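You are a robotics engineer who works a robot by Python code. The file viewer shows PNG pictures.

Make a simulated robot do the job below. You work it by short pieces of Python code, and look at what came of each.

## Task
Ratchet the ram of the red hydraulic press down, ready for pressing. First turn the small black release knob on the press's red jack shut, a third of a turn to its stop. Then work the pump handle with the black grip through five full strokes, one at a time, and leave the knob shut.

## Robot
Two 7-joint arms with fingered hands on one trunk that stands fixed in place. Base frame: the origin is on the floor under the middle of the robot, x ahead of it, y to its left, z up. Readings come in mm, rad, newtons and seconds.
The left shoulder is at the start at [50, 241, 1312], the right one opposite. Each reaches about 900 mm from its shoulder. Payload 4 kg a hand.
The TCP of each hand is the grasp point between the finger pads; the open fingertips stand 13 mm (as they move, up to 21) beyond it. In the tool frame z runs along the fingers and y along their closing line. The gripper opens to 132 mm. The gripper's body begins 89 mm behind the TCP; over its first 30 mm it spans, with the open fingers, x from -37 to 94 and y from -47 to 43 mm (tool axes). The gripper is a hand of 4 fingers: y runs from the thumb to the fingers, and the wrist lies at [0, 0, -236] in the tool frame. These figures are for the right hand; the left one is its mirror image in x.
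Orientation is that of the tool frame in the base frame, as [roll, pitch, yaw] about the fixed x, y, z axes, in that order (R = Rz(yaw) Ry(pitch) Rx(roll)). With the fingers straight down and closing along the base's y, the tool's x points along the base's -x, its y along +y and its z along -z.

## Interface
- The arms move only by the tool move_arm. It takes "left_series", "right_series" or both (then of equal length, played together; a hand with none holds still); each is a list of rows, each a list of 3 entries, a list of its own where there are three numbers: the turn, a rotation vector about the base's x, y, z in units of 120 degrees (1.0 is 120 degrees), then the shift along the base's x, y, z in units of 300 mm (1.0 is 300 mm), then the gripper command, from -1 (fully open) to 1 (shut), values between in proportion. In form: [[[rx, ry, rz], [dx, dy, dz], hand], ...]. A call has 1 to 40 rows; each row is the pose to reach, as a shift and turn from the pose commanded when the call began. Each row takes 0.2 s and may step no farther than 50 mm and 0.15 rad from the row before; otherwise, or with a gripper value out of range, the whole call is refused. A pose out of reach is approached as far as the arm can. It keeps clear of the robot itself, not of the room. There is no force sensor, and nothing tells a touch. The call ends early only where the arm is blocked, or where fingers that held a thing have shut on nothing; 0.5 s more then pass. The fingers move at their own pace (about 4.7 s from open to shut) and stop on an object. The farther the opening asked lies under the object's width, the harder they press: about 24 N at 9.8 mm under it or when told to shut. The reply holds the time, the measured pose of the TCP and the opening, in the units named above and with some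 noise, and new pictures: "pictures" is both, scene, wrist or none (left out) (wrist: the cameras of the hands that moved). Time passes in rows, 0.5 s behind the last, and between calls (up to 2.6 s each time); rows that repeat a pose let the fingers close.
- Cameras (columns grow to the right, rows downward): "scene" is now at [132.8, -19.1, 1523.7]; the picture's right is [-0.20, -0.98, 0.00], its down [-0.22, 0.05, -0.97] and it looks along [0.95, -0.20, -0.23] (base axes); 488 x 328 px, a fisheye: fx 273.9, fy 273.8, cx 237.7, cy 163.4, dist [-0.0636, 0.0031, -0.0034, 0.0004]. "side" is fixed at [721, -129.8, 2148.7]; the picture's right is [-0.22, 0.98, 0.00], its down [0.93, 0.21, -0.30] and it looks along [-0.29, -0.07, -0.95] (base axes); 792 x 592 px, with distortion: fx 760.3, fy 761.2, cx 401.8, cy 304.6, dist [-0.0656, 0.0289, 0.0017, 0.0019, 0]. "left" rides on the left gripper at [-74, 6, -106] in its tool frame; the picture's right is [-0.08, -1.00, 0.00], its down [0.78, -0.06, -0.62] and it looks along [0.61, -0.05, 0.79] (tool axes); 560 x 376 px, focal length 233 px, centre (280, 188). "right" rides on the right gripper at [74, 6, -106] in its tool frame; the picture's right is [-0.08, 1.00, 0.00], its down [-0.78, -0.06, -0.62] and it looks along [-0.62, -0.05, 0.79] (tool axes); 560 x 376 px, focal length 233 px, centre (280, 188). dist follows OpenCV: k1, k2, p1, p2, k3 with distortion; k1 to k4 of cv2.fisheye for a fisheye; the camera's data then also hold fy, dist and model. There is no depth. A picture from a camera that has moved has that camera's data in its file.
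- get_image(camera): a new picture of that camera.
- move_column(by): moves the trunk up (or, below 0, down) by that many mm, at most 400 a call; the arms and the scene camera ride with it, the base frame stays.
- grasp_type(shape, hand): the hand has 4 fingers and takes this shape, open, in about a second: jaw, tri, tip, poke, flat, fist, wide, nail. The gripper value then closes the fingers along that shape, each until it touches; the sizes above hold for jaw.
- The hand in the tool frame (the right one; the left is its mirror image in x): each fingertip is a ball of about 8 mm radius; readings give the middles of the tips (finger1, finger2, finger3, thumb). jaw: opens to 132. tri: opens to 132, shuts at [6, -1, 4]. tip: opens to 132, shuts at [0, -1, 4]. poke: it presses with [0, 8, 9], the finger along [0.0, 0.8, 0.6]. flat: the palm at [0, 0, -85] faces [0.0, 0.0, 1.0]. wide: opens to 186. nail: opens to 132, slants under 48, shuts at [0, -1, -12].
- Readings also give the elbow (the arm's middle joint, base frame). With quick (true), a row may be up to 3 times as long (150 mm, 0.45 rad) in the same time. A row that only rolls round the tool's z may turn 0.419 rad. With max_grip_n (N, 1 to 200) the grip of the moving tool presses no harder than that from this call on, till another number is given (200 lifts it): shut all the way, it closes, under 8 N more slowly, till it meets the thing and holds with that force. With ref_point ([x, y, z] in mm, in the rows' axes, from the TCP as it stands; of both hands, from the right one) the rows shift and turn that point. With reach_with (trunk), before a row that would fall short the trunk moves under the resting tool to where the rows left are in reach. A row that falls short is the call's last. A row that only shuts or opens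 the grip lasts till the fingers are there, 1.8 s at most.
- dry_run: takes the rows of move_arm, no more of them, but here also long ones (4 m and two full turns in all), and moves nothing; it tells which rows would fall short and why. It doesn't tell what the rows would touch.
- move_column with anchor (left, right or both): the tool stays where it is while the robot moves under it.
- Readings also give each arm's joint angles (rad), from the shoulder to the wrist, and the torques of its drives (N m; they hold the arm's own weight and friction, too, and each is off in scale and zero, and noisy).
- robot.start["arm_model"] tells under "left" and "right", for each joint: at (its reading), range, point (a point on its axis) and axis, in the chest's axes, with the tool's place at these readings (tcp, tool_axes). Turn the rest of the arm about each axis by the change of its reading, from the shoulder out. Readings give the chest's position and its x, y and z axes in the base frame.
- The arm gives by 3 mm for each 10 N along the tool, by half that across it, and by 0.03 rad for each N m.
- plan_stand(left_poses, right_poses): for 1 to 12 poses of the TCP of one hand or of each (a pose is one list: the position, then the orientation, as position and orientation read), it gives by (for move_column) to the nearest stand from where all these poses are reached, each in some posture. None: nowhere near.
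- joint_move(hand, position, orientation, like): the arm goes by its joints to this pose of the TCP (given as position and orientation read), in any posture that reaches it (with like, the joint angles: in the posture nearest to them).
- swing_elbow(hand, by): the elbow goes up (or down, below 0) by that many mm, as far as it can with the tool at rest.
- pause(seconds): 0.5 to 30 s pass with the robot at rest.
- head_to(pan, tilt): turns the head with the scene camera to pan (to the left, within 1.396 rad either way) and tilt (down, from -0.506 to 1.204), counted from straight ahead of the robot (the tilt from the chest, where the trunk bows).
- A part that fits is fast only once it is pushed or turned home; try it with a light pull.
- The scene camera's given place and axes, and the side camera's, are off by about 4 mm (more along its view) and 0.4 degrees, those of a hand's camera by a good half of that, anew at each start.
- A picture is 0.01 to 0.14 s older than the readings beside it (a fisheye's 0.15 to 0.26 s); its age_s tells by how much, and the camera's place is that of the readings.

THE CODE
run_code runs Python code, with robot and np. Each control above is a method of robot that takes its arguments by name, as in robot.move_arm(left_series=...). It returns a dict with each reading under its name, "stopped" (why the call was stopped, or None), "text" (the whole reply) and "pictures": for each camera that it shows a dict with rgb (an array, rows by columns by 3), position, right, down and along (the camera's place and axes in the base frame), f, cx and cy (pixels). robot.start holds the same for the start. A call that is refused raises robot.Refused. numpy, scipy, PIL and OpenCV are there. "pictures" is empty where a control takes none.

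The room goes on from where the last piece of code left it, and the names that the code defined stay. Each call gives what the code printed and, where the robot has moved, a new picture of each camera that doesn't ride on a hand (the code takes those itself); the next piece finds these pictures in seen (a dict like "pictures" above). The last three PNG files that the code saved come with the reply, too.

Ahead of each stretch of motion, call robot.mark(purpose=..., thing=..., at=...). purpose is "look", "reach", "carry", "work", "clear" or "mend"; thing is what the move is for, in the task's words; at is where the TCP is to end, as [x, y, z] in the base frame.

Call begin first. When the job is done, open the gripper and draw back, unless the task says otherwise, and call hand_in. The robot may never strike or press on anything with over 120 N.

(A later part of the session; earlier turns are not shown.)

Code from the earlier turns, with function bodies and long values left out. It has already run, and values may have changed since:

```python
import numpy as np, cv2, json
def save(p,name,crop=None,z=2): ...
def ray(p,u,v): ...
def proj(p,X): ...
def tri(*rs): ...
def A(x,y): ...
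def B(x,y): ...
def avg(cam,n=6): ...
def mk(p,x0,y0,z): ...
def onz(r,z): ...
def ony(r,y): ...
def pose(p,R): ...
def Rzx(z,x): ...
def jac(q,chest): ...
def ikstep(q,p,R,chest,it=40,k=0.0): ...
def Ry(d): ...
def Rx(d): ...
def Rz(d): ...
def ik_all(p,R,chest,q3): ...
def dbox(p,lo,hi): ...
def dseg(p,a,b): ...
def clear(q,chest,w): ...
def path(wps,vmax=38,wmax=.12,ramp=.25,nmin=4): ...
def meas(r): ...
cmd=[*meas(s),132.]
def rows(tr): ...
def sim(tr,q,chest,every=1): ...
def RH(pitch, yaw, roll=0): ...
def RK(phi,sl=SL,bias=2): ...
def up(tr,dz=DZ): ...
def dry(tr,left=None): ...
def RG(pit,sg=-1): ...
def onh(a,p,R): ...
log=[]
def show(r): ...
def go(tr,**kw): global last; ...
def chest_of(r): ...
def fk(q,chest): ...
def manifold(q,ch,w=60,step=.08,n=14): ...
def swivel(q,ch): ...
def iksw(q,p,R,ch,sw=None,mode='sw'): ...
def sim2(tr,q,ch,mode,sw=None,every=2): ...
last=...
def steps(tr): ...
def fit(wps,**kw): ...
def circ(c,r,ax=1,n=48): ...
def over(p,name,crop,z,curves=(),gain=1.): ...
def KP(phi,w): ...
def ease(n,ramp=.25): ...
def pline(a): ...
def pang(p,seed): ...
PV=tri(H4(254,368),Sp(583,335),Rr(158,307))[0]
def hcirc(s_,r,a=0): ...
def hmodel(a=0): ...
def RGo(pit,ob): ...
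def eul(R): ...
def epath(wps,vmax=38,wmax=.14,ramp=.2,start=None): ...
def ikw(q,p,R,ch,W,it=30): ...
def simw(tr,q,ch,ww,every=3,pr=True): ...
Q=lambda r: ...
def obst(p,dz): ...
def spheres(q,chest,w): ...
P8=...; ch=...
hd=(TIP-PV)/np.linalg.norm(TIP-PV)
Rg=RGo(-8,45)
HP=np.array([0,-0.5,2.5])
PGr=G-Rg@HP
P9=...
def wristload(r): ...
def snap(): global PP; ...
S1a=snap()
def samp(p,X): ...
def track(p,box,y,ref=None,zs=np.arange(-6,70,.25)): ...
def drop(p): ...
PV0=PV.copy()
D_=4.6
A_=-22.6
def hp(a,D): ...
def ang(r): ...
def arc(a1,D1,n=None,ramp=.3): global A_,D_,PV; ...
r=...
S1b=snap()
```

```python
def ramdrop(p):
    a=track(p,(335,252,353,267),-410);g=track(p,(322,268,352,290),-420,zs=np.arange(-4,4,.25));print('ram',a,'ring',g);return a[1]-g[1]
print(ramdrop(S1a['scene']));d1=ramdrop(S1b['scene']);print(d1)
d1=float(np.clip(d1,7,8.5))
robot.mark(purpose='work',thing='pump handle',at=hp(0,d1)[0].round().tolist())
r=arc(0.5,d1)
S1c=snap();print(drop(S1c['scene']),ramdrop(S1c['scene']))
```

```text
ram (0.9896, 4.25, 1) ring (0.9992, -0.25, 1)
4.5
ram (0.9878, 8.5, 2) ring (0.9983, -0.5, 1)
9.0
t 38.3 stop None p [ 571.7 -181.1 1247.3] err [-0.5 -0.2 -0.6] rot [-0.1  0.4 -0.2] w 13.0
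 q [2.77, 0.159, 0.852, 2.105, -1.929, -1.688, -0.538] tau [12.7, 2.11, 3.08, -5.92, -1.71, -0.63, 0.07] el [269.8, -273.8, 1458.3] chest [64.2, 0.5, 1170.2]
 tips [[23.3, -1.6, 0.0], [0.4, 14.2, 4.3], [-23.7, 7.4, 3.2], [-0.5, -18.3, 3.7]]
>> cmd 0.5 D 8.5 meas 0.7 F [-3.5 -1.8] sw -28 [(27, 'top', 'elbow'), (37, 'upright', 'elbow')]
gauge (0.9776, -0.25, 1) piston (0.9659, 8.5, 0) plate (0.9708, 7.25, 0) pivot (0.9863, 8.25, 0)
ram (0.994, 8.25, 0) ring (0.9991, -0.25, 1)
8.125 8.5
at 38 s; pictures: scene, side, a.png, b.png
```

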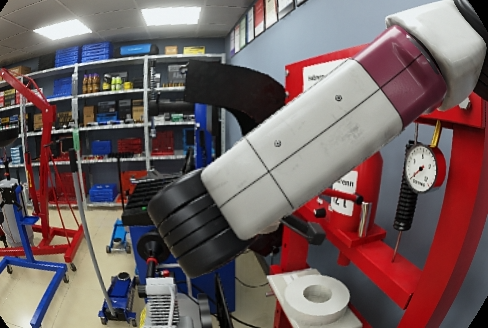

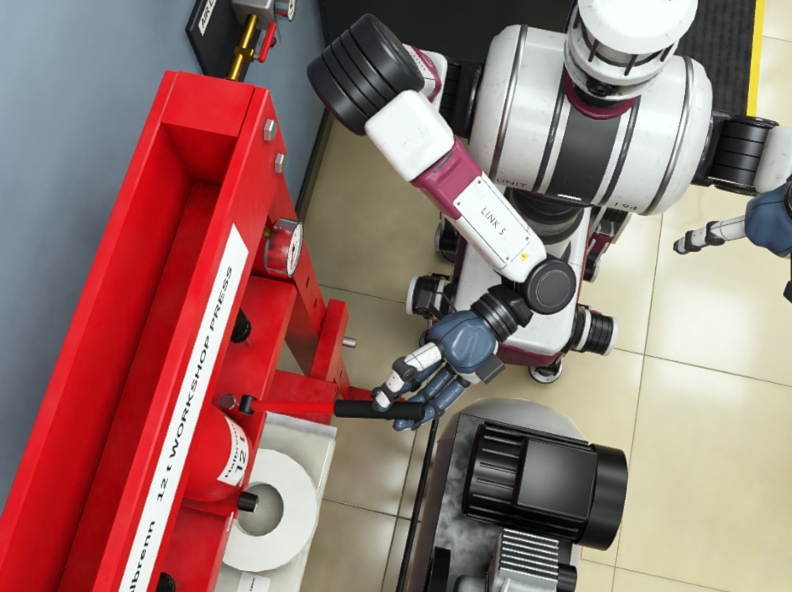

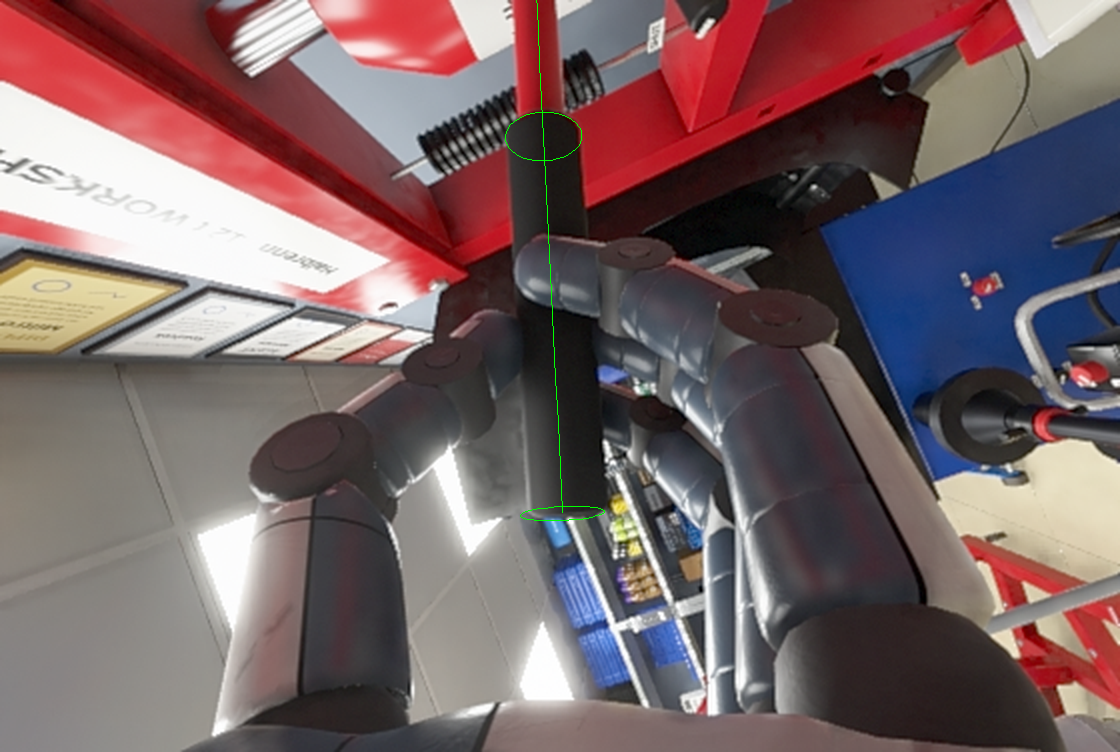

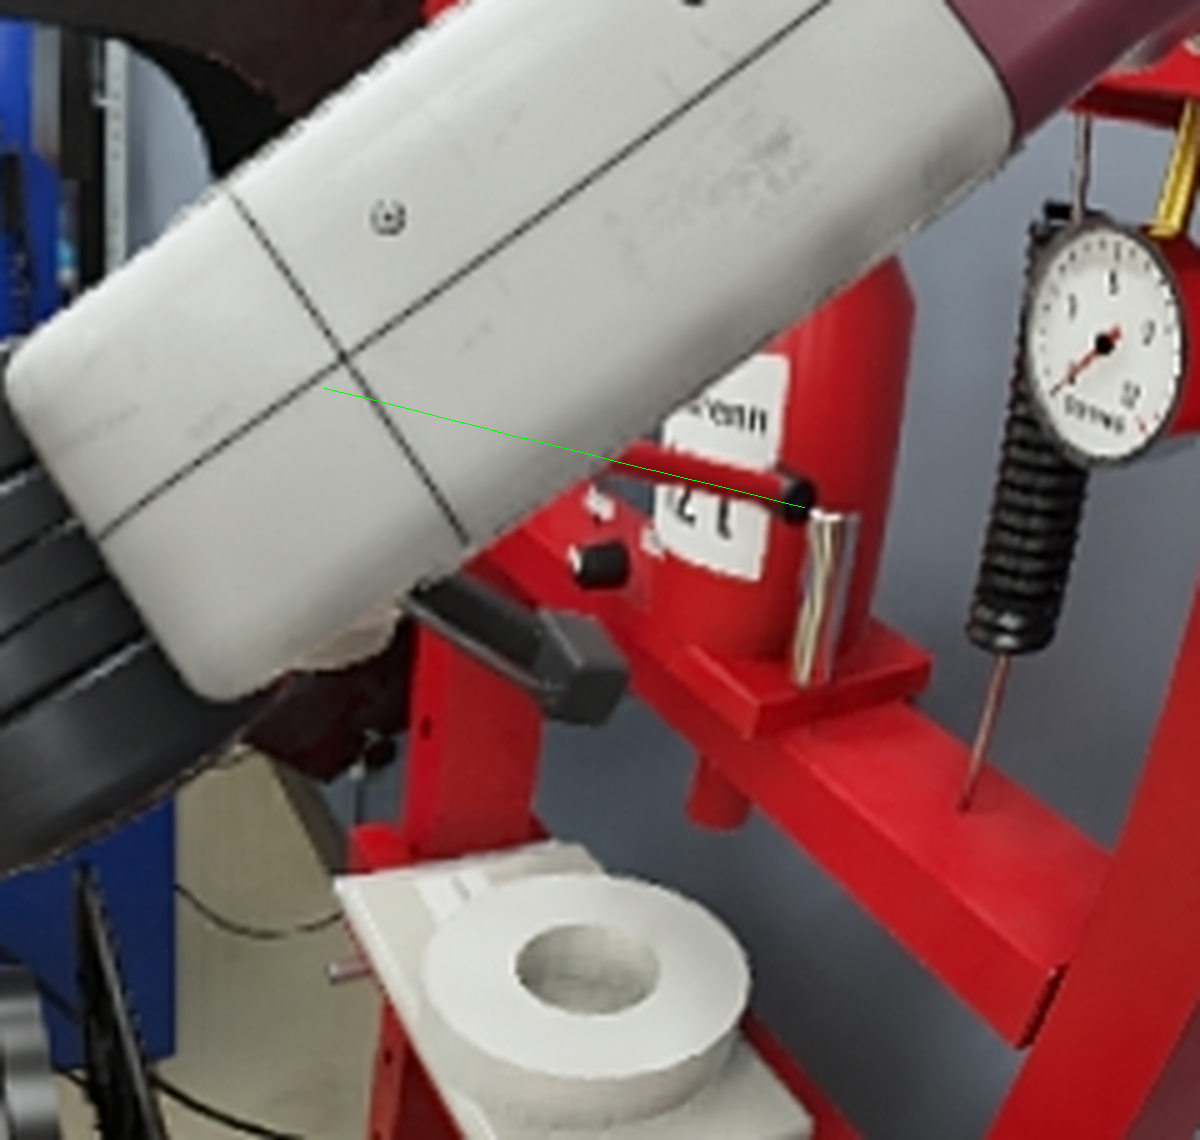

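```python
def strokes(k0,top=.8,bot=-37.5):
    out=[];a=top
    for k in range(k0,6):
        out.append([hp(top+(bot-top)*u,8.1*(k-1+u)) for u in ease(10,.3)]);out.append([hp(bot+(top-bot)*u,8.1*k) for u in ease(10,.3)])
    return out
q=Q(last);ch=chest_of(last)
for sw0 in(None,-21):
    qq=q if sw0 is None else iksw(q,cmd[0],cmd[1],ch,sw0)[0]
    print('start',fk(qq,ch)[2][3].round())
    for tr in strokes(2): qq=simw(tr,qq,ch,1,99)
print(dry(sum([t[1::2] for t in strokes(2)],[])))
```

```text
start [ 268. -272. 1457.]
1 9 [ 572. -182. 1118.] [ 2.4  -0.26  0.46  2.13 -2.12 -1.96 -0.42] el [ 352. -138. 1358.] sw-12 e0 [(118, 'gauge', 'elbow'), (132, 'plate', 'fing')]
1 9 [ 572. -181. 1241.] [ 2.76  0.15  0.84  2.12 -1.94 -1.69 -0.51] el [ 270. -271. 1456.] sw-28 e0 [(26, 'top', 'elbow'), (36, 'upright', 'elbow')]
1 9 [ 572. -182. 1110.] [ 2.38 -0.28  0.45  2.12 -2.11 -1.96 -0.4 ] el [ 356. -134. 1351.] sw-11 e0 [(121, 'gauge', 'elbow'), (132, 'plate', 'fing')]
1 9 [ 572. -181. 1233.] [ 2.75  0.14  0.83  2.12 -1.94 -1.69 -0.48] el [ 274. -268. 1454.] sw-28 e0 [(26, 'top', 'elbow'), (37, 'upright', 'elbow')]
1 9 [ 572. -182. 1102.] [ 2.36 -0.29  0.44  2.11 -2.11 -1.96 -0.39] el [ 359. -130. 1344.] sw-11 e0 [(125, 'gauge', 'elbow'), (132, 'plate', 'fing')]
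1 9 [ 572. -181. 1225.] [ 2.74  0.13  0.82  2.13 -1.95 -1.69 -0.46] el [ 277. -264. 1452.] sw-28 e0 [(27, 'top', 'elbow'), (38, 'upright', 'elbow')]
1 9 [ 572. -182. 1093.] [ 2.34 -0.3   0.43  2.1  -2.1  -1.96 -0.37] el [ 361. -127. 1337.] sw-11 e0 [(129, 'gauge', 'elbow'), (132, 'plate', 'fing')]
1 9 [ 572. -181. 1217.] [ 2.73  0.12  0.81  2.14 -1.95 -1.69 -0.43] el [ 281. -260. 1450.] sw-27 e0 [(28, 'top', 'elbow'), (39, 'upright', 'elbow')]
start [ 247. -249. 1471.]
1 9 [ 572. -182. 1118.] [ 2.45 -0.36  0.41  2.13 -2.04 -1.86 -0.36] el [ 336. -108. 1362.] sw-4 e0 [(132, 'plate', 'fing'), (141, 'beam', 'fing')]
1 9 [ 572. -181. 1241.] [ 2.84  0.08  0.76  2.12 -1.88 -1.58 -0.47] el [ 249. -246. 1470.] sw-21 e0 [(58, 'top', 'elbow'), (68, 'upright', 'elbow')]
1 9 [ 572. -182. 1110.] [ 2.43 -0.37  0.4   2.12 -2.04 -1.86 -0.34] el [ 339. -104. 1355.] sw-4 e0 [(132, 'plate', 'fing'), (141, 'beam', 'fing')]
1 9 [ 572. -181. 1233.] [ 2.83  0.07  0.75  2.12 -1.88 -1.57 -0.44] el [ 253. -242. 1468.] sw-20 e0 [(59, 'top', 'elbow'), (69, 'upright', 'elbow')]
1 9 [ 572. -182. 1102.] [ 2.41 -0.39  0.38  2.11 -2.03 -1.86 -0.33] el [ 342. -100. 1348.] sw-4 e0 [(132, 'plate', 'fing'), (141, 'beam', 'fing')]
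1 9 [ 572. -181. 1225.] [ 2.82  0.05  0.74  2.13 -1.89 -1.57 -0.42] el [ 256. -238. 1466.] sw-20 e0 [(60, 'top', 'elbow'), (70, 'upright', 'elbow')]
1 9 [ 572. -182. 1093.] [ 2.38 -0.4   0.37  2.1  -2.03 -1.86 -0.31] el [ 344.  -97. 1341.] sw-3 e0 [(132, 'plate', 'fing'), (138, 'left', 'elbow')]
1 9 [ 572. -181. 1217.] [ 2.81  0.04  0.73  2.14 -1.89 -1.57 -0.39] el [ 260. -234. 1464.] sw-20 e0 [(61, 'top', 'elbow'), (72, 'upright', 'elbow')]
every row is in reach
at 38 s; pictures: scene, side
```

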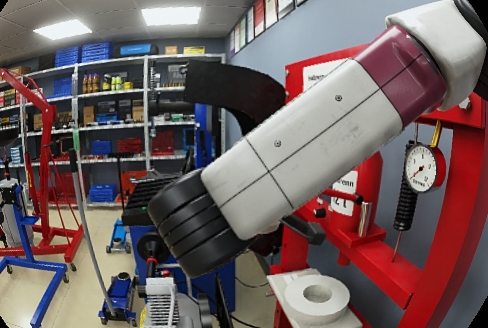

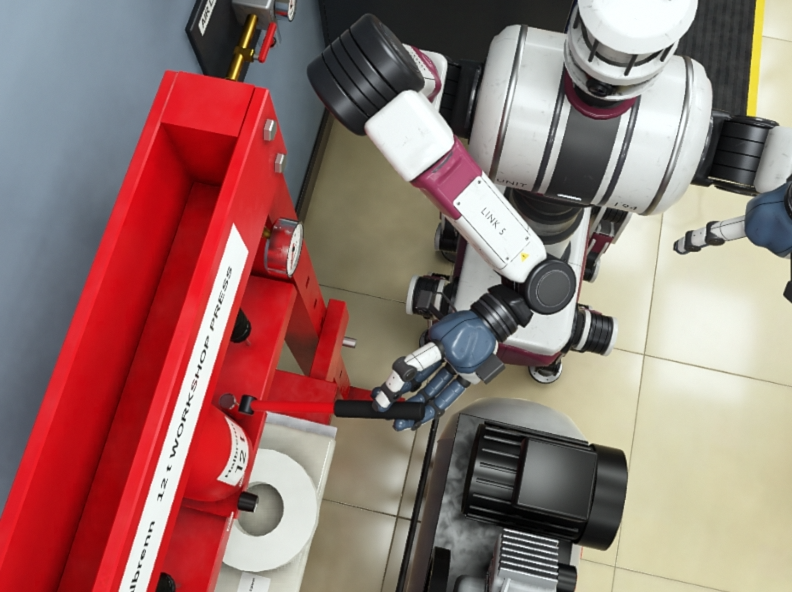

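```python
SN={}
def stroke(k,per=8.1):
    robot.mark(purpose='work',thing='pump handle',at=hp(-38,per*k)[0].round().tolist())
    r=arc(-38,per*k,n=10)
    F=wristload(r)[1]
    if r['stopped'] or F<13.5: print('not at the stop?');return False
    qq=simw([hp(-38+38.8*u,per*k) for u in ease(10,.3)],Q(r),chest_of(r),1,99)
    if clear(qq,chest_of(r),20)[0][0]<10: print('elbow would come near');return False
    robot.mark(purpose='work',thing='pump handle',at=hp(.8,per*k)[0].round().tolist())
    r=arc(.8,per*k,n=10)
    return not r['stopped'] and clear(Q(r),chest_of(r),20)[0][0]>18
print(stroke(2));SN[2]=snap();print(drop(SN[2]['scene']),ramdrop(SN[2]['scene']))
```

```text
t 40.8 stop None p [ 571.6 -183.9 1122.2] err [-0.6 -0.9  6. ] rot [ 0.  -0.6 -0.4] w 14.0
 q [2.4, -0.262, 0.461, 2.124, -2.121, -1.97, -0.424] tau [5.63, 3.49, 1.62, 1.02, 0.89, 2.92, -0.13] el [355.6, -138.3, 1357.0] chest [63.5, 1.0, 1170.6]
 tips [[23.3, -1.6, 0.0], [-0.7, 10.6, 2.4], [-23.0, 2.1, 0.6], [0.6, -22.2, 3.7]]
>> cmd -38 D 16.2 meas -34.8 F [-2.2 17.1] sw -12 [(118, 'gauge', 'elbow'), (129, 'plate', 'fing')]
1 9 [ 572. -181. 1241.] [ 2.75  0.16  0.84  2.11 -1.95 -1.69 -0.51] el [ 271. -272. 1455.] sw-29 e0 [(25, 'top', 'elbow'), (35, 'upright', 'elbow')]
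t 43.2 stop None p [ 571.7 -181.3 1238.5] err [-0.5 -0.1 -2.6] rot [ 0.   0.2 -0.3] w 12.9
 q [2.775, 0.129, 0.822, 2.114, -1.916, -1.663, -0.492] tau [12.97, 1.88, 3.2, -5.99, -1.59, -0.92, 0.11] el [267.6, -263.4, 1456.5] chest [64.8, -1.0, 1170.1]
 tips [[23.3, -1.6, 0.0], [-0.2, 13.2, 3.5], [-22.6, 5.9, 1.9], [0.0, -18.6, 3.6]]
>> cmd 0.8 D 16.2 meas 0.5 F [-2.7 -2.4] sw -26 [(33, 'top', 'elbow'), (43, 'upright', 'elbow')]
True
gauge (0.9792, -0.25, 2) piston (0.9233, 16.75, 0) plate (0.9492, 13.5, 1) pivot (0.9535, 15.75, 0)
ram (0.9881, 16.25, 1) ring (0.9985, 0.75, 0)
15.375 15.5
at 43 s; pictures: scene, side, a.png, b.png
```

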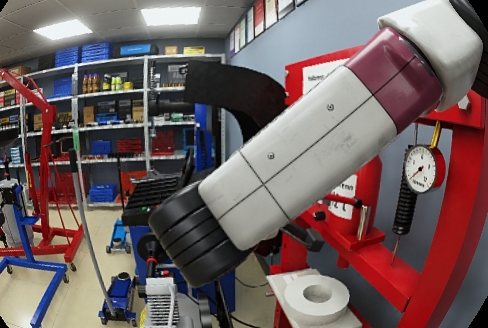

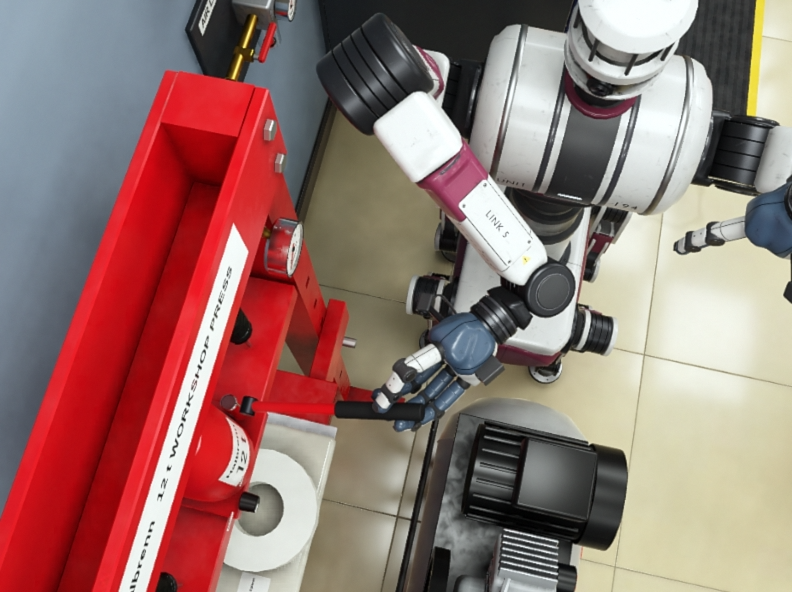

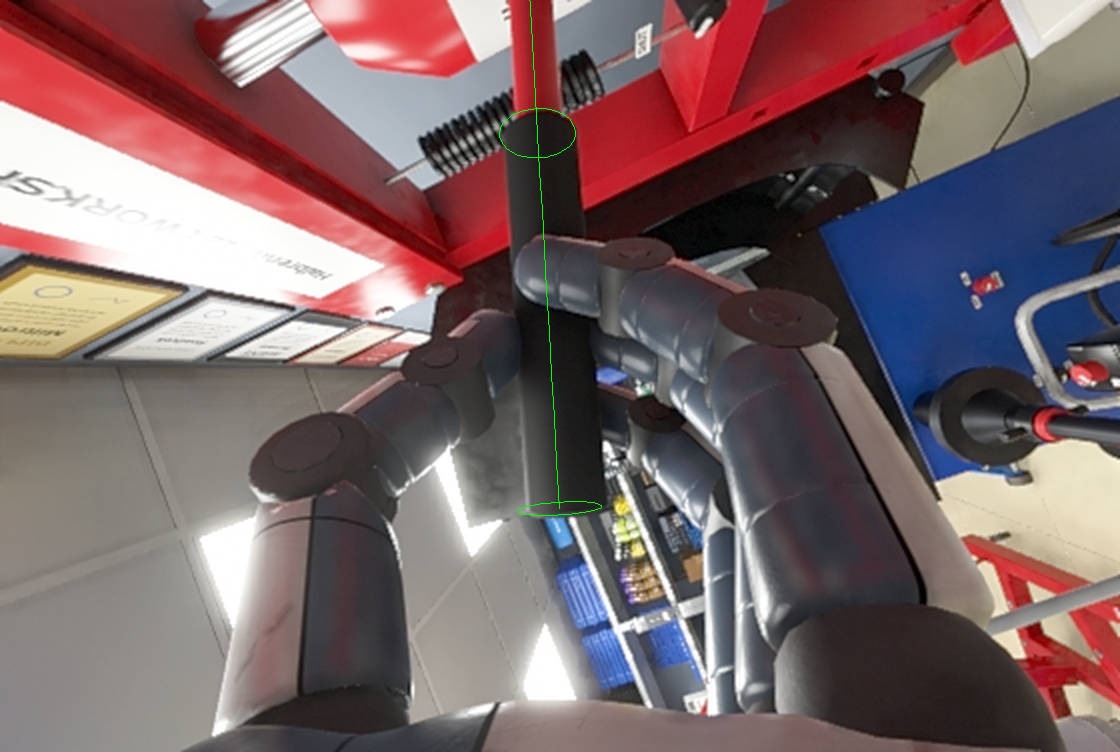

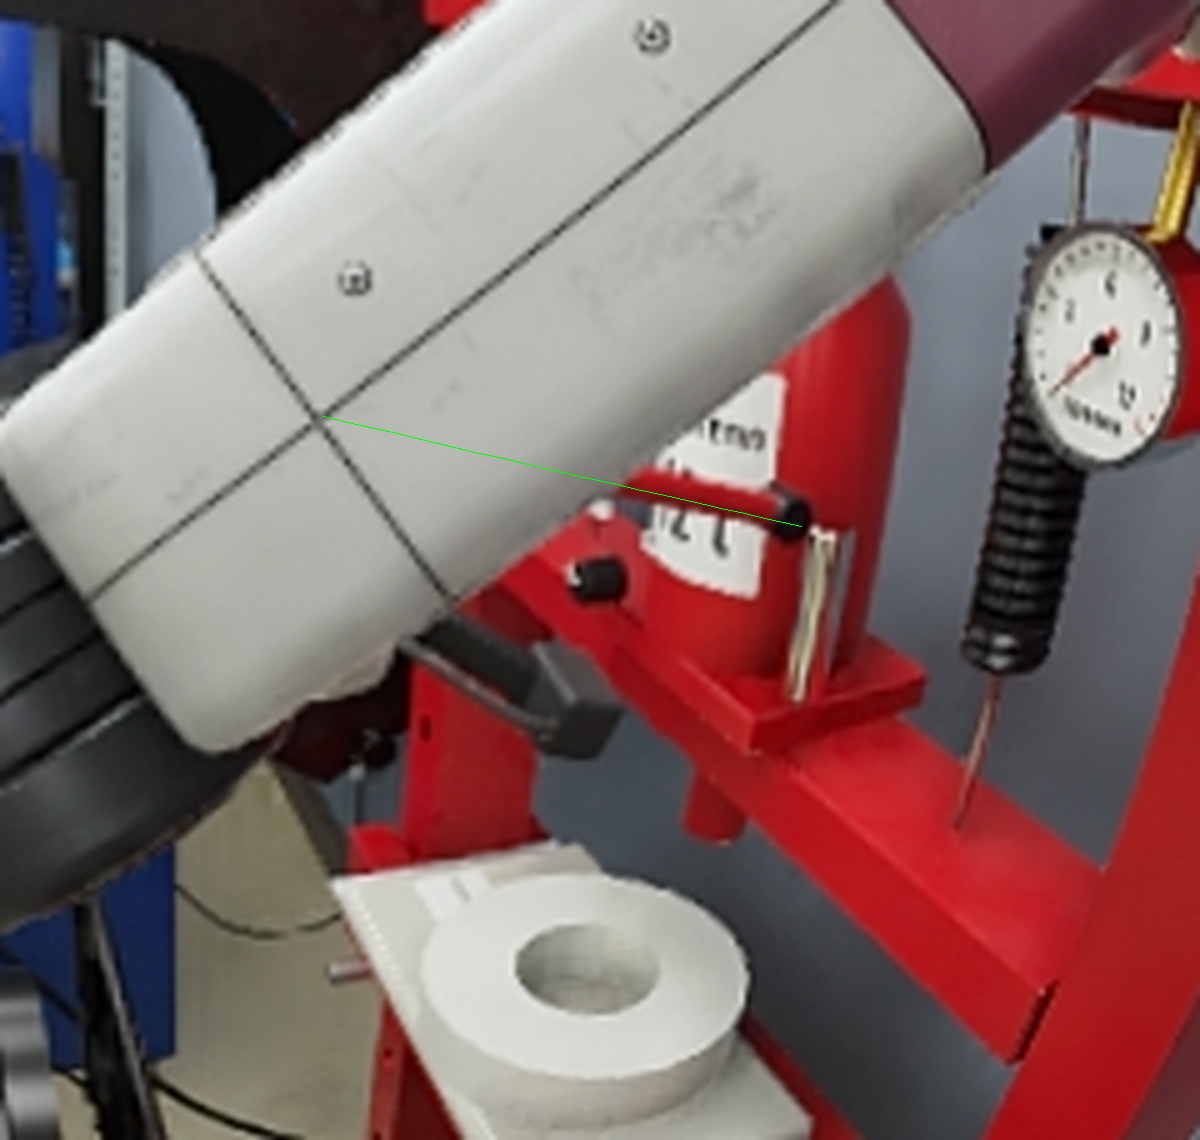

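```python
for k in(3,4):
    ok=stroke(k,8.0);SN[k]=snap();dd=(drop(SN[k]['scene']),ramdrop(SN[k]['scene']));print('STROKE',k,ok,dd)
    if not ok or abs(dd[1]-8*k)>3: break
```

```text
t 45.6 stop None p [ 572.  -184.1 1112.8] err [-0.2 -1.1  4.4] rot [ 0.  -0.9 -0.4] w 12.8
 q [2.36, -0.25, 0.463, 2.11, -2.138, -2.002, -0.422] tau [6.98, 3.59, 1.91, 0.59, 0.3, 3.17, -0.12] el [363.0, -142.6, 1346.2] chest [62.2, 1.1, 1171.4]
 tips [[23.1, -1.3, 0.9], [0.3, 10.1, 2.8], [-23.1, 3.4, 1.1], [-0.3, -22.8, 5.2]]
>> cmd -38 D 24.0 meas -35.1 F [-5.1 17. ] sw -13 [(113, 'gauge', 'elbow'), (130, 'plate', 'fing')]
1 9 [ 572. -181. 1233.] [ 2.72  0.17  0.85  2.12 -1.97 -1.72 -0.5 ] el [ 280. -274. 1449.] sw-30 e0 [(18, 'top', 'elbow'), (28, 'upright', 'elbow')]
t 48.0 stop None p [ 571.1 -182.  1232.5] err [-1.1 -0.8 -0.8] rot [-0.2  0.2  0.3] w 13.3
 q [2.742, 0.147, 0.834, 2.128, -1.95, -1.693, -0.485] tau [12.97, 2.79, 2.9, -5.15, -1.22, -0.68, 0.04] el [274.7, -268.4, 1452.6] chest [64.3, 0.0, 1171.5]
 tips [[23.1, -1.3, 0.9], [-0.3, 14.6, 4.3], [-23.4, 7.1, 2.9], [-0.9, -17.8, 3.6]]
>> cmd 0.8 D 24.0 meas 0.9 F [-1.8 -0.8] sw -28 [(24, 'top', 'elbow'), (35, 'upright', 'elbow')]
gauge (0.9742, 0.0, 1) piston (0.9516, 23.75, 1) plate (0.9524, 20.5, 1) pivot (0.9799, 23.0, 1)
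ram (0.9895, 25.25, 1) ring (0.9876, 0.75, 0)
STROKE 3 True (22.125, 24.5)
t 50.5 stop None p [ 570.9 -182.7 1107.3] err [-1.3  0.3  6.9] rot [ 0.2 -0.8 -0.1] w 13.6
 q [2.342, -0.258, 0.45, 2.105, -2.142, -2.0, -0.405] tau [5.28, 3.32, 1.7, 1.49, 0.97, 3.86, -0.17] el [366.0, -139.7, 1342.8] chest [60.8, 0.7, 1171.5]
 tips [[23.3, -2.2, -0.5], [0.8, 11.3, 3.4], [-23.0, 3.1, 1.2], [0.3, -22.3, 4.0]]
>> cmd -38 D 32.0 meas -34.4 F [-3.1 21. ] sw -13 [(115, 'gauge', 'elbow'), (129, 'plate', 'fing')]
1 9 [ 572. -181. 1225.] [ 2.7   0.16  0.84  2.12 -1.97 -1.72 -0.48] el [ 283. -271. 1446.] sw-30 e0 [(18, 'top', 'elbow'), (29, 'upright', 'elbow')]
t 52.9 stop None p [ 571.9 -180.8 1224.2] err [-0.3  0.4 -1.1] rot [-0.1  0.2 -0.1] w 13.0
 q [2.73, 0.136, 0.829, 2.129, -1.948, -1.696, -0.464] tau [12.56, 2.69, 2.19, -4.16, -0.59, -0.85, 0.06] el [281.4, -265.4, 1448.5] chest [63.5, 0.1, 1170.1]
 tips [[23.3, -2.2, -0.5], [-0.5, 15.2, 5.5], [-22.8, 7.1, 2.5], [0.1, -19.1, 3.0]]
>> cmd 0.8 D 32.0 meas 1.0 F [ 0.8 -0.1] sw -28 [(25, 'top', 'elbow'), (36, 'upright', 'elbow')]
gauge (0.9772, 0.0, 1) piston (0.9571, 31.5, 1) plate (0.93, 27.25, 1) pivot (0.9619, 30.25, 1)
ram (0.971, 33.25, 1) ring (0.9661, 1.25, 0)
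STROKE 4 True (29.375, 32.0)
at 53 s; pictures: scene, side, a.png, b.png
```

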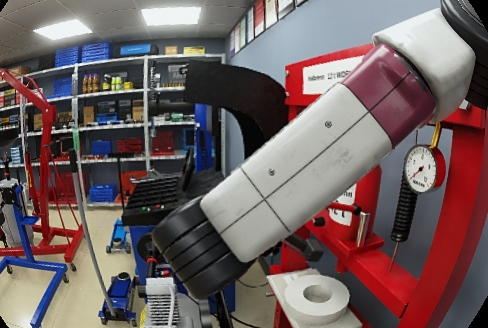

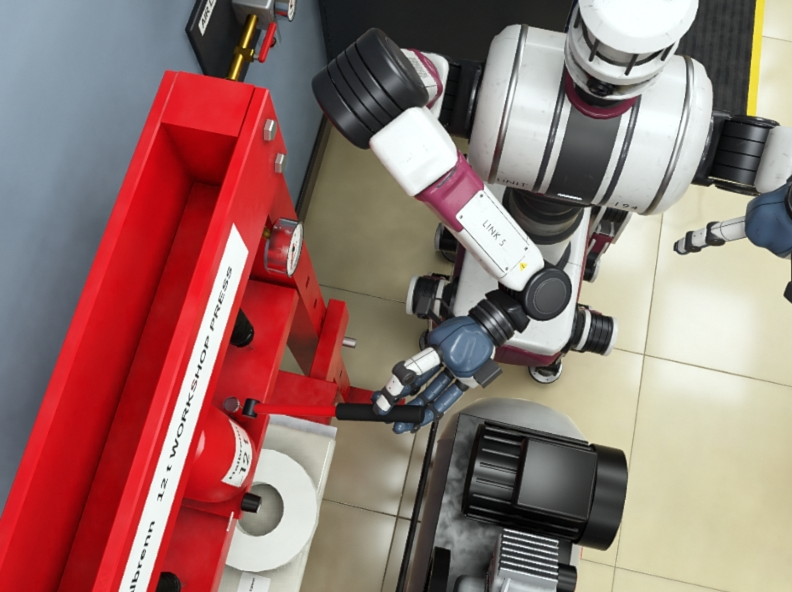

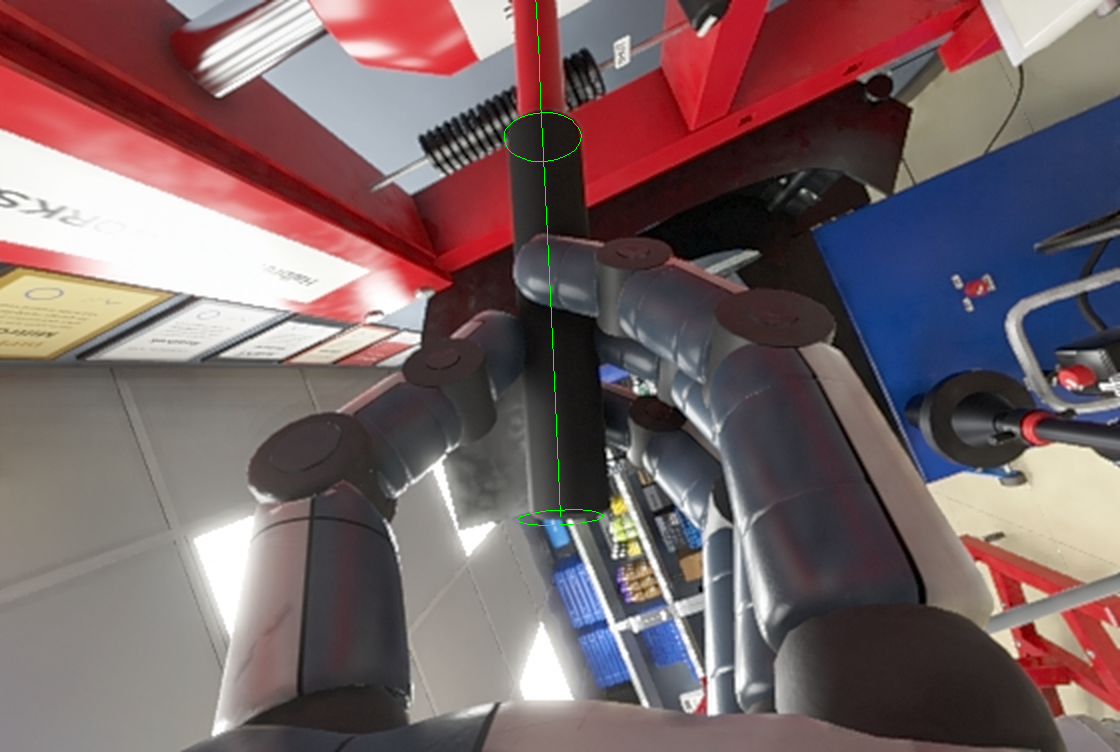

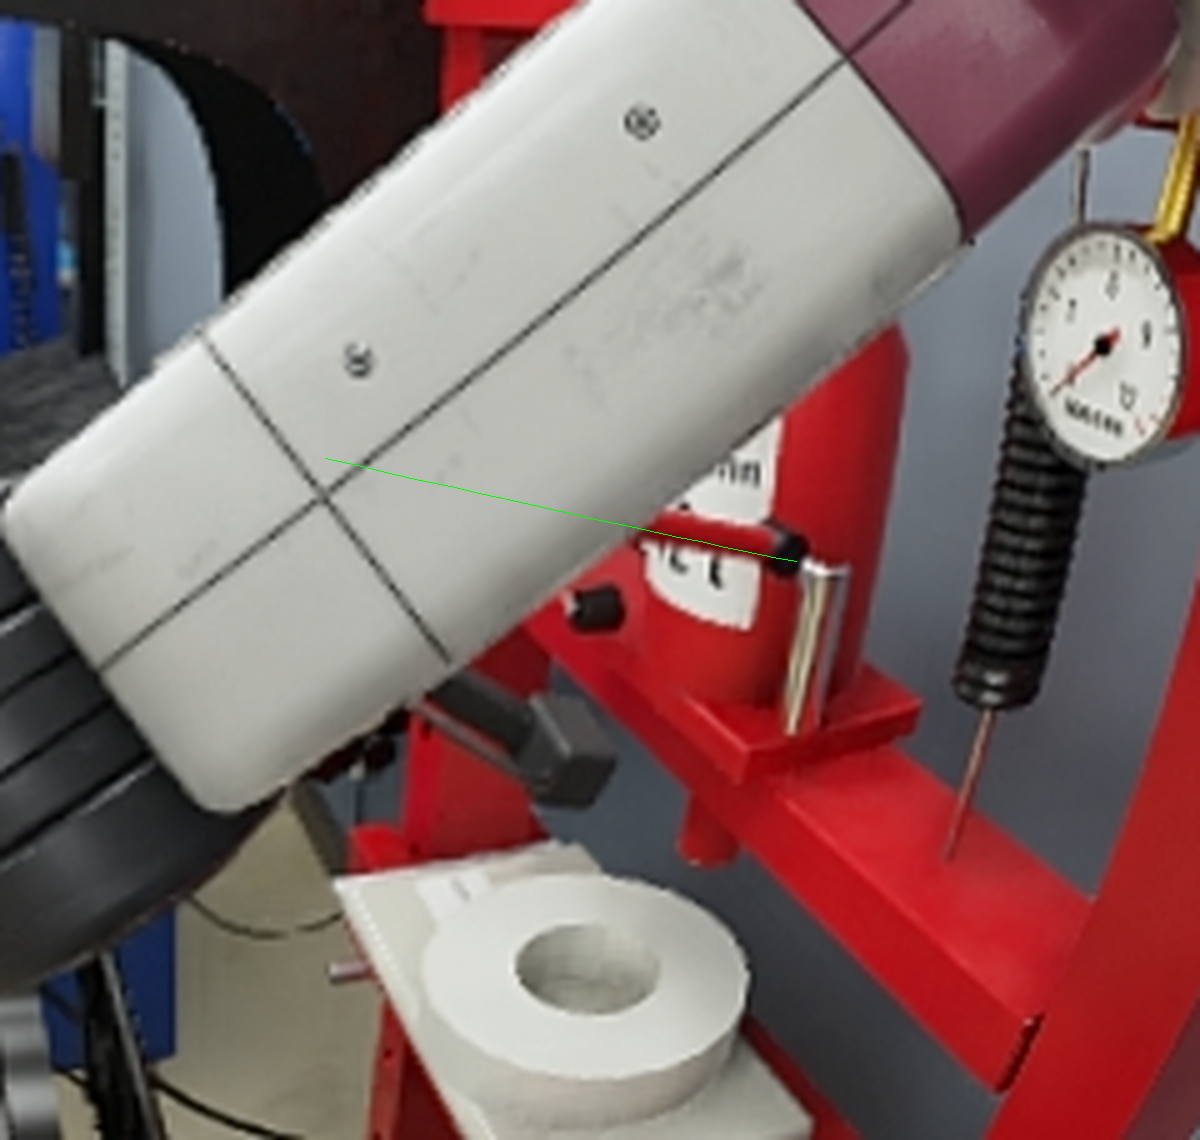

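```python
ok=stroke(5,8.0);SN[5]=snap();print('STROKE 5',ok,drop(SN[5]['scene']),ramdrop(SN[5]['scene']))
```

```text
t 55.3 stop None p [ 571.5 -183.  1099.1] err [-0.7 -0.   6.7] rot [-0.  -1.  -0.2] w 12.9
 q [2.321, -0.269, 0.443, 2.093, -2.133, -2.005, -0.394] tau [4.55, 3.07, 1.87, 1.74, 1.06, 3.72, -0.14] el [367.1, -135.1, 1336.6] chest [61.6, 0.1, 1170.0]
 tips [[23.6, -0.9, 0.2], [-0.2, 12.3, 3.3], [-22.5, 4.2, 1.5], [0.5, -20.6, 4.2]]
>> cmd -38 D 40.0 meas -35.0 F [-2.3 20.6] sw -13 [(118, 'gauge', 'elbow'), (129, 'plate', 'fing')]
1 9 [ 572. -181. 1217.] [ 2.69  0.15  0.84  2.13 -1.98 -1.72 -0.46] el [ 286. -269. 1443.] sw-30 e0 [(18, 'top', 'elbow'), (29, 'upright', 'elbow')]
t 57.6 stop None p [ 571.3 -180.6 1216.5] err [-0.9  0.6 -0.8] rot [-0.2 -0.1 -0.4] w 12.9
 q [2.717, 0.126, 0.82, 2.135, -1.951, -1.702, -0.438] tau [12.3, 2.84, 2.51, -3.87, -0.39, -0.61, 0.07] el [279.9, -260.7, 1448.1] chest [63.5, -0.6, 1170.0]
 tips [[23.3, -1.9, 0.0], [-0.6, 14.7, 5.3], [-23.2, 6.9, 3.3], [-0.2, -17.8, 2.8]]
>> cmd 0.8 D 40.0 meas 0.7 F [1.  1.2] sw -28 [(25, 'top', 'elbow'), (36, 'upright', 'elbow')]
gauge (0.977, 0.0, 1) piston (0.9378, 40.0, 0) plate (0.9084, 33.75, 1) pivot (0.9444, 38.0, 0)
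ram (0.9523, 40.75, 1) ring (0.939, -0.25, 2)
STROKE 5 True 36.875 41.0
at 58 s; pictures: scene, side, a.png, b.png
```

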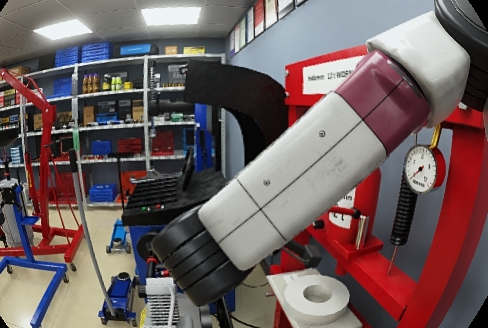

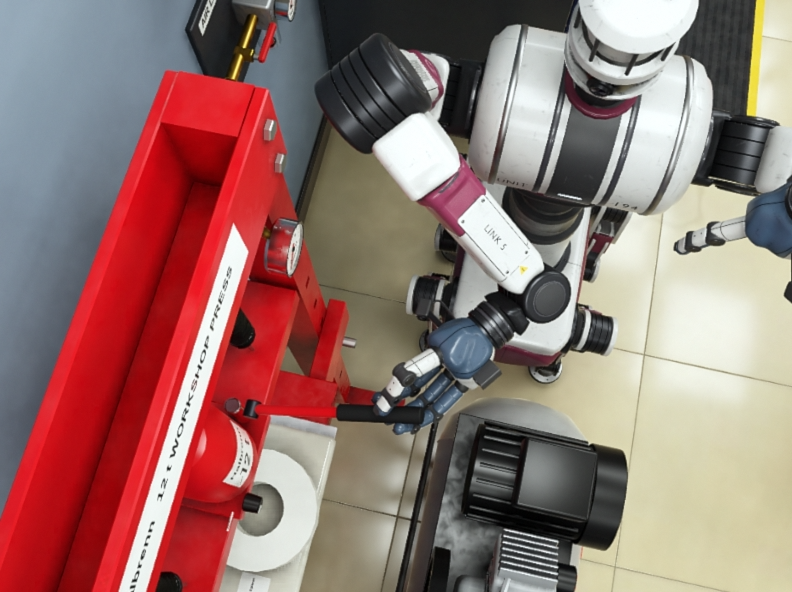

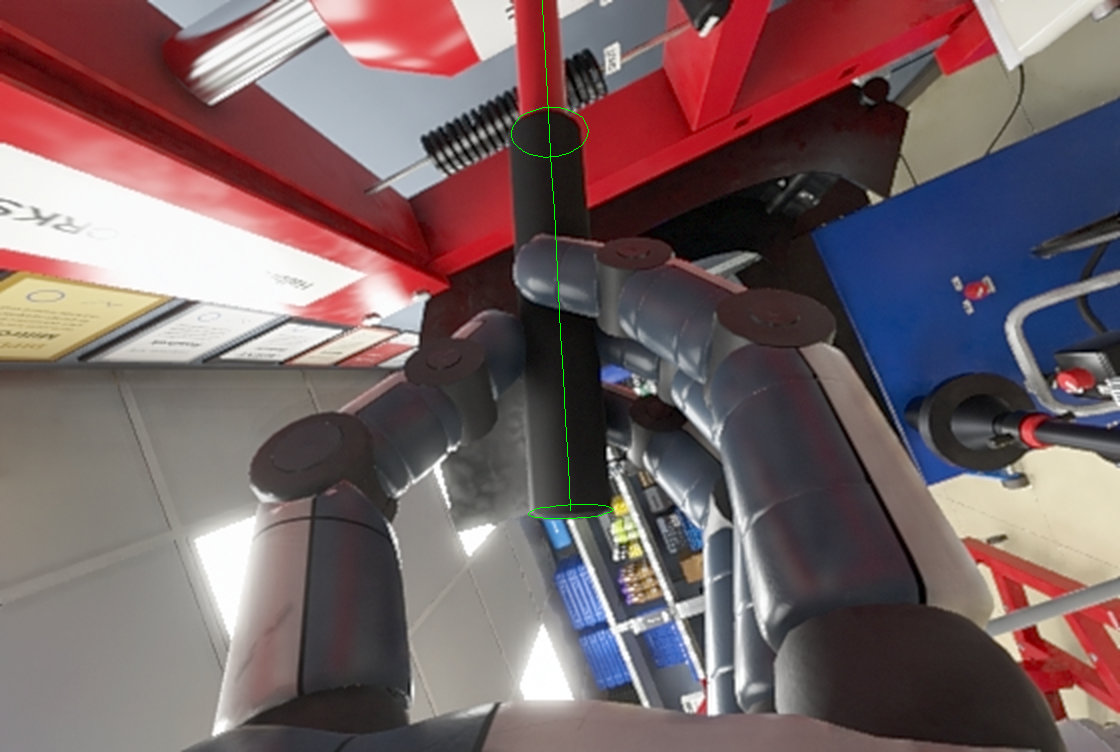

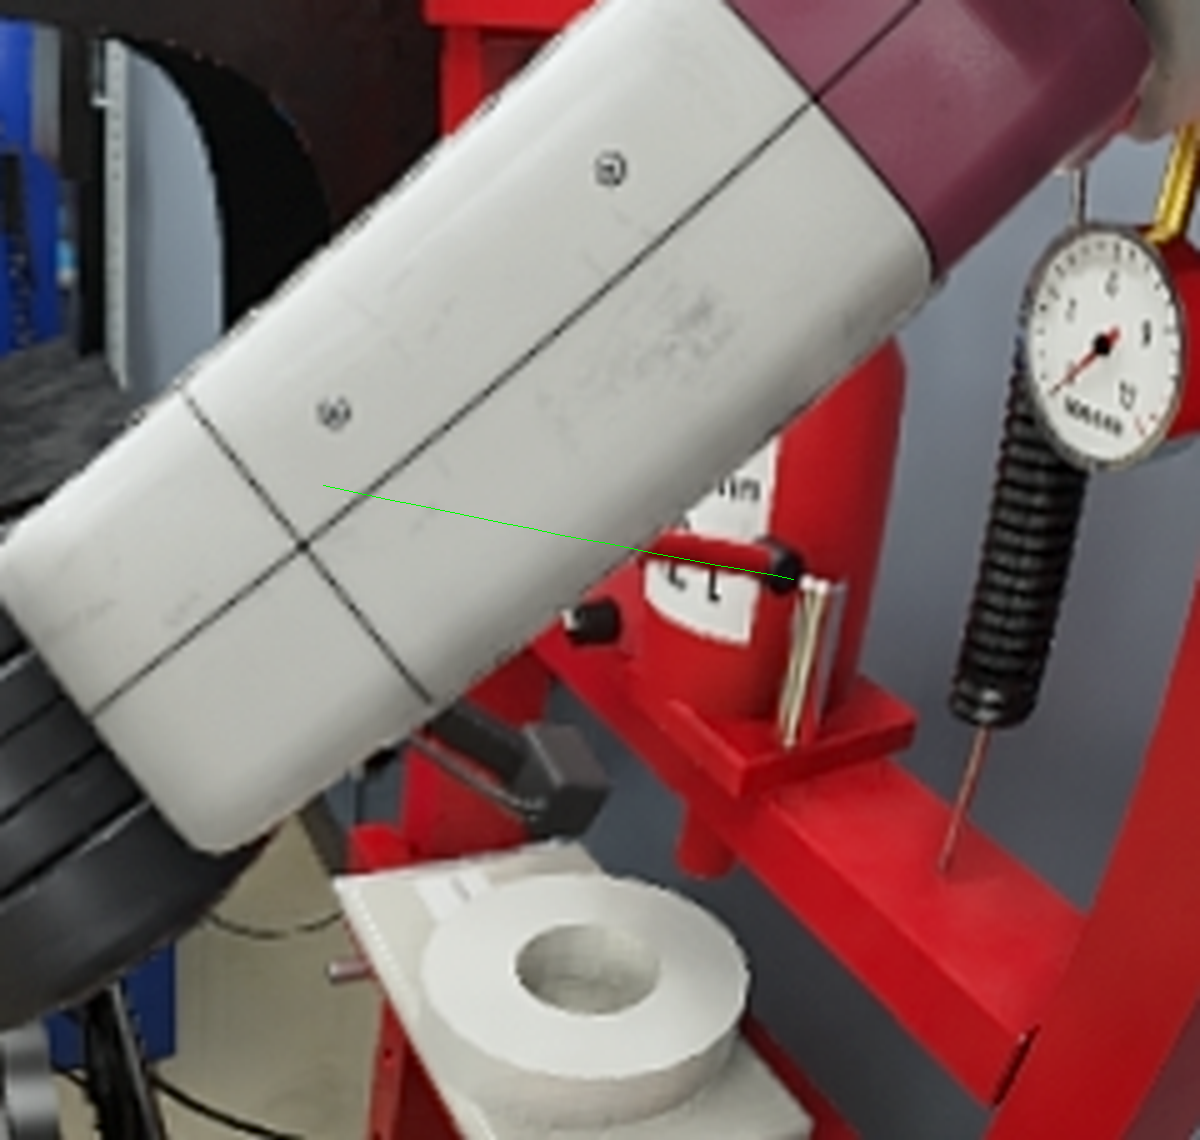

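```python
p0_,R0_=cmd[0].copy(),cmd[1].copy();TIP=PV+hd*233;NOH=False
E=ease(10,.3);T7=[(p0_,R0_,46)]+[(p0_-R0_[:,2]*108*u,R0_,46+5.4*(i+1)) for i,u in enumerate(E)]
d=dry(T7);print(d);simw(T7,Q(last),chest_of(last),1,2)
if d.startswith('every'):
    robot.mark(purpose='clear',thing='pump handle',at=T7[-1][0].round().tolist())
    r=go(T7)
    PF={c:avg(c,6) for c in('right','scene','side')}
    print(drop(PF['scene']),ramdrop(PF['scene']))
    L=lambda a:np.array(pline(a))-[0,0,40]
    uv=proj(PF['right'],L(60)[0])[0];print(uv);u0,v0=int(uv[0])-35,max(0,int(uv[1])-30)
    over(PF['right'],'a.png',(u0,v0,u0+70,v0+55),14,[L(60),L(-60)],1.3)
    over(PF['side'],'b.png',(220,475,285,535),13,[L(60),L(-60)],1.2)
    save(PF['scene'],'c.png',(200,100,440,328),4)
```

```text
every row is in reach
1 1 [ 570. -180. 1218.] [ 2.72  0.12  0.83  2.13 -1.95 -1.7  -0.44] el [ 282. -262. 1448.] sw-28 e0 [(8, 'handle', 'fing'), (26, 'top', 'elbow')]
1 3 [ 554. -167. 1220.] [ 2.73  0.1   0.87  2.15 -1.9  -1.73 -0.42] el [ 277. -253. 1452.] sw-27 e0 [(13, 'handle', 'fing'), (36, 'top', 'elbow')]
1 5 [ 530. -149. 1224.] [ 2.76  0.06  0.93  2.17 -1.83 -1.77 -0.4 ] el [ 269. -239. 1457.] sw-26 e0 [(23, 'handle', 'fing'), (52, 'top', 'elbow')]
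1 7 [ 505. -130. 1228.] [ 2.78  0.03  1.    2.19 -1.75 -1.81 -0.38] el [ 261. -225. 1462.] sw-25 e0 [(46, 'handle', 'fing'), (57, 'left', 'wrist')]
1 9 [ 489. -118. 1231.] [ 2.79 -0.    1.05  2.19 -1.69 -1.84 -0.36] el [ 255. -215. 1465.] sw-25 e0 [(45, 'left', 'wrist'), (65, 'handle', 'fing')]
1 10 [ 487. -116. 1231.] [ 2.8  -0.01  1.06  2.19 -1.69 -1.84 -0.36] el [ 255. -213. 1465.] sw-24 e0 [(43, 'left', 'wrist'), (68, 'handle', 'fing')]
t 61.3 stop None p [ 487.5 -116.4 1229.7] err [ 0.3 -0.3 -1.3] rot [-0.  -0.1 -0.2] w 98.0
 q [2.796, -0.009, 1.056, 2.19, -1.682, -1.845, -0.351] tau [9.67, 4.23, 2.54, -3.92, -0.65, -0.83, -0.02] el [252.4, -213.2, 1465.5] chest [63.8, -0.9, 1170.0]
 tips [[23.1, 57.3, 5.5], [0.1, 58.1, 5.1], [-23.3, 58.2, 4.7], [0.2, -58.4, 3.7]]
gauge (0.9786, 0.0, 1) piston (0.9334, 40.25, 0) plate (0.9159, 33.5, 1) pivot (0.9467, 38.25, 0)
ram (0.95, 40.5, 1) ring (0.942, 0.5, 1)
36.875 40.0
[337.625   9.539]
at 61 s; pictures: scene, side, a.png, b.png, c.png
```

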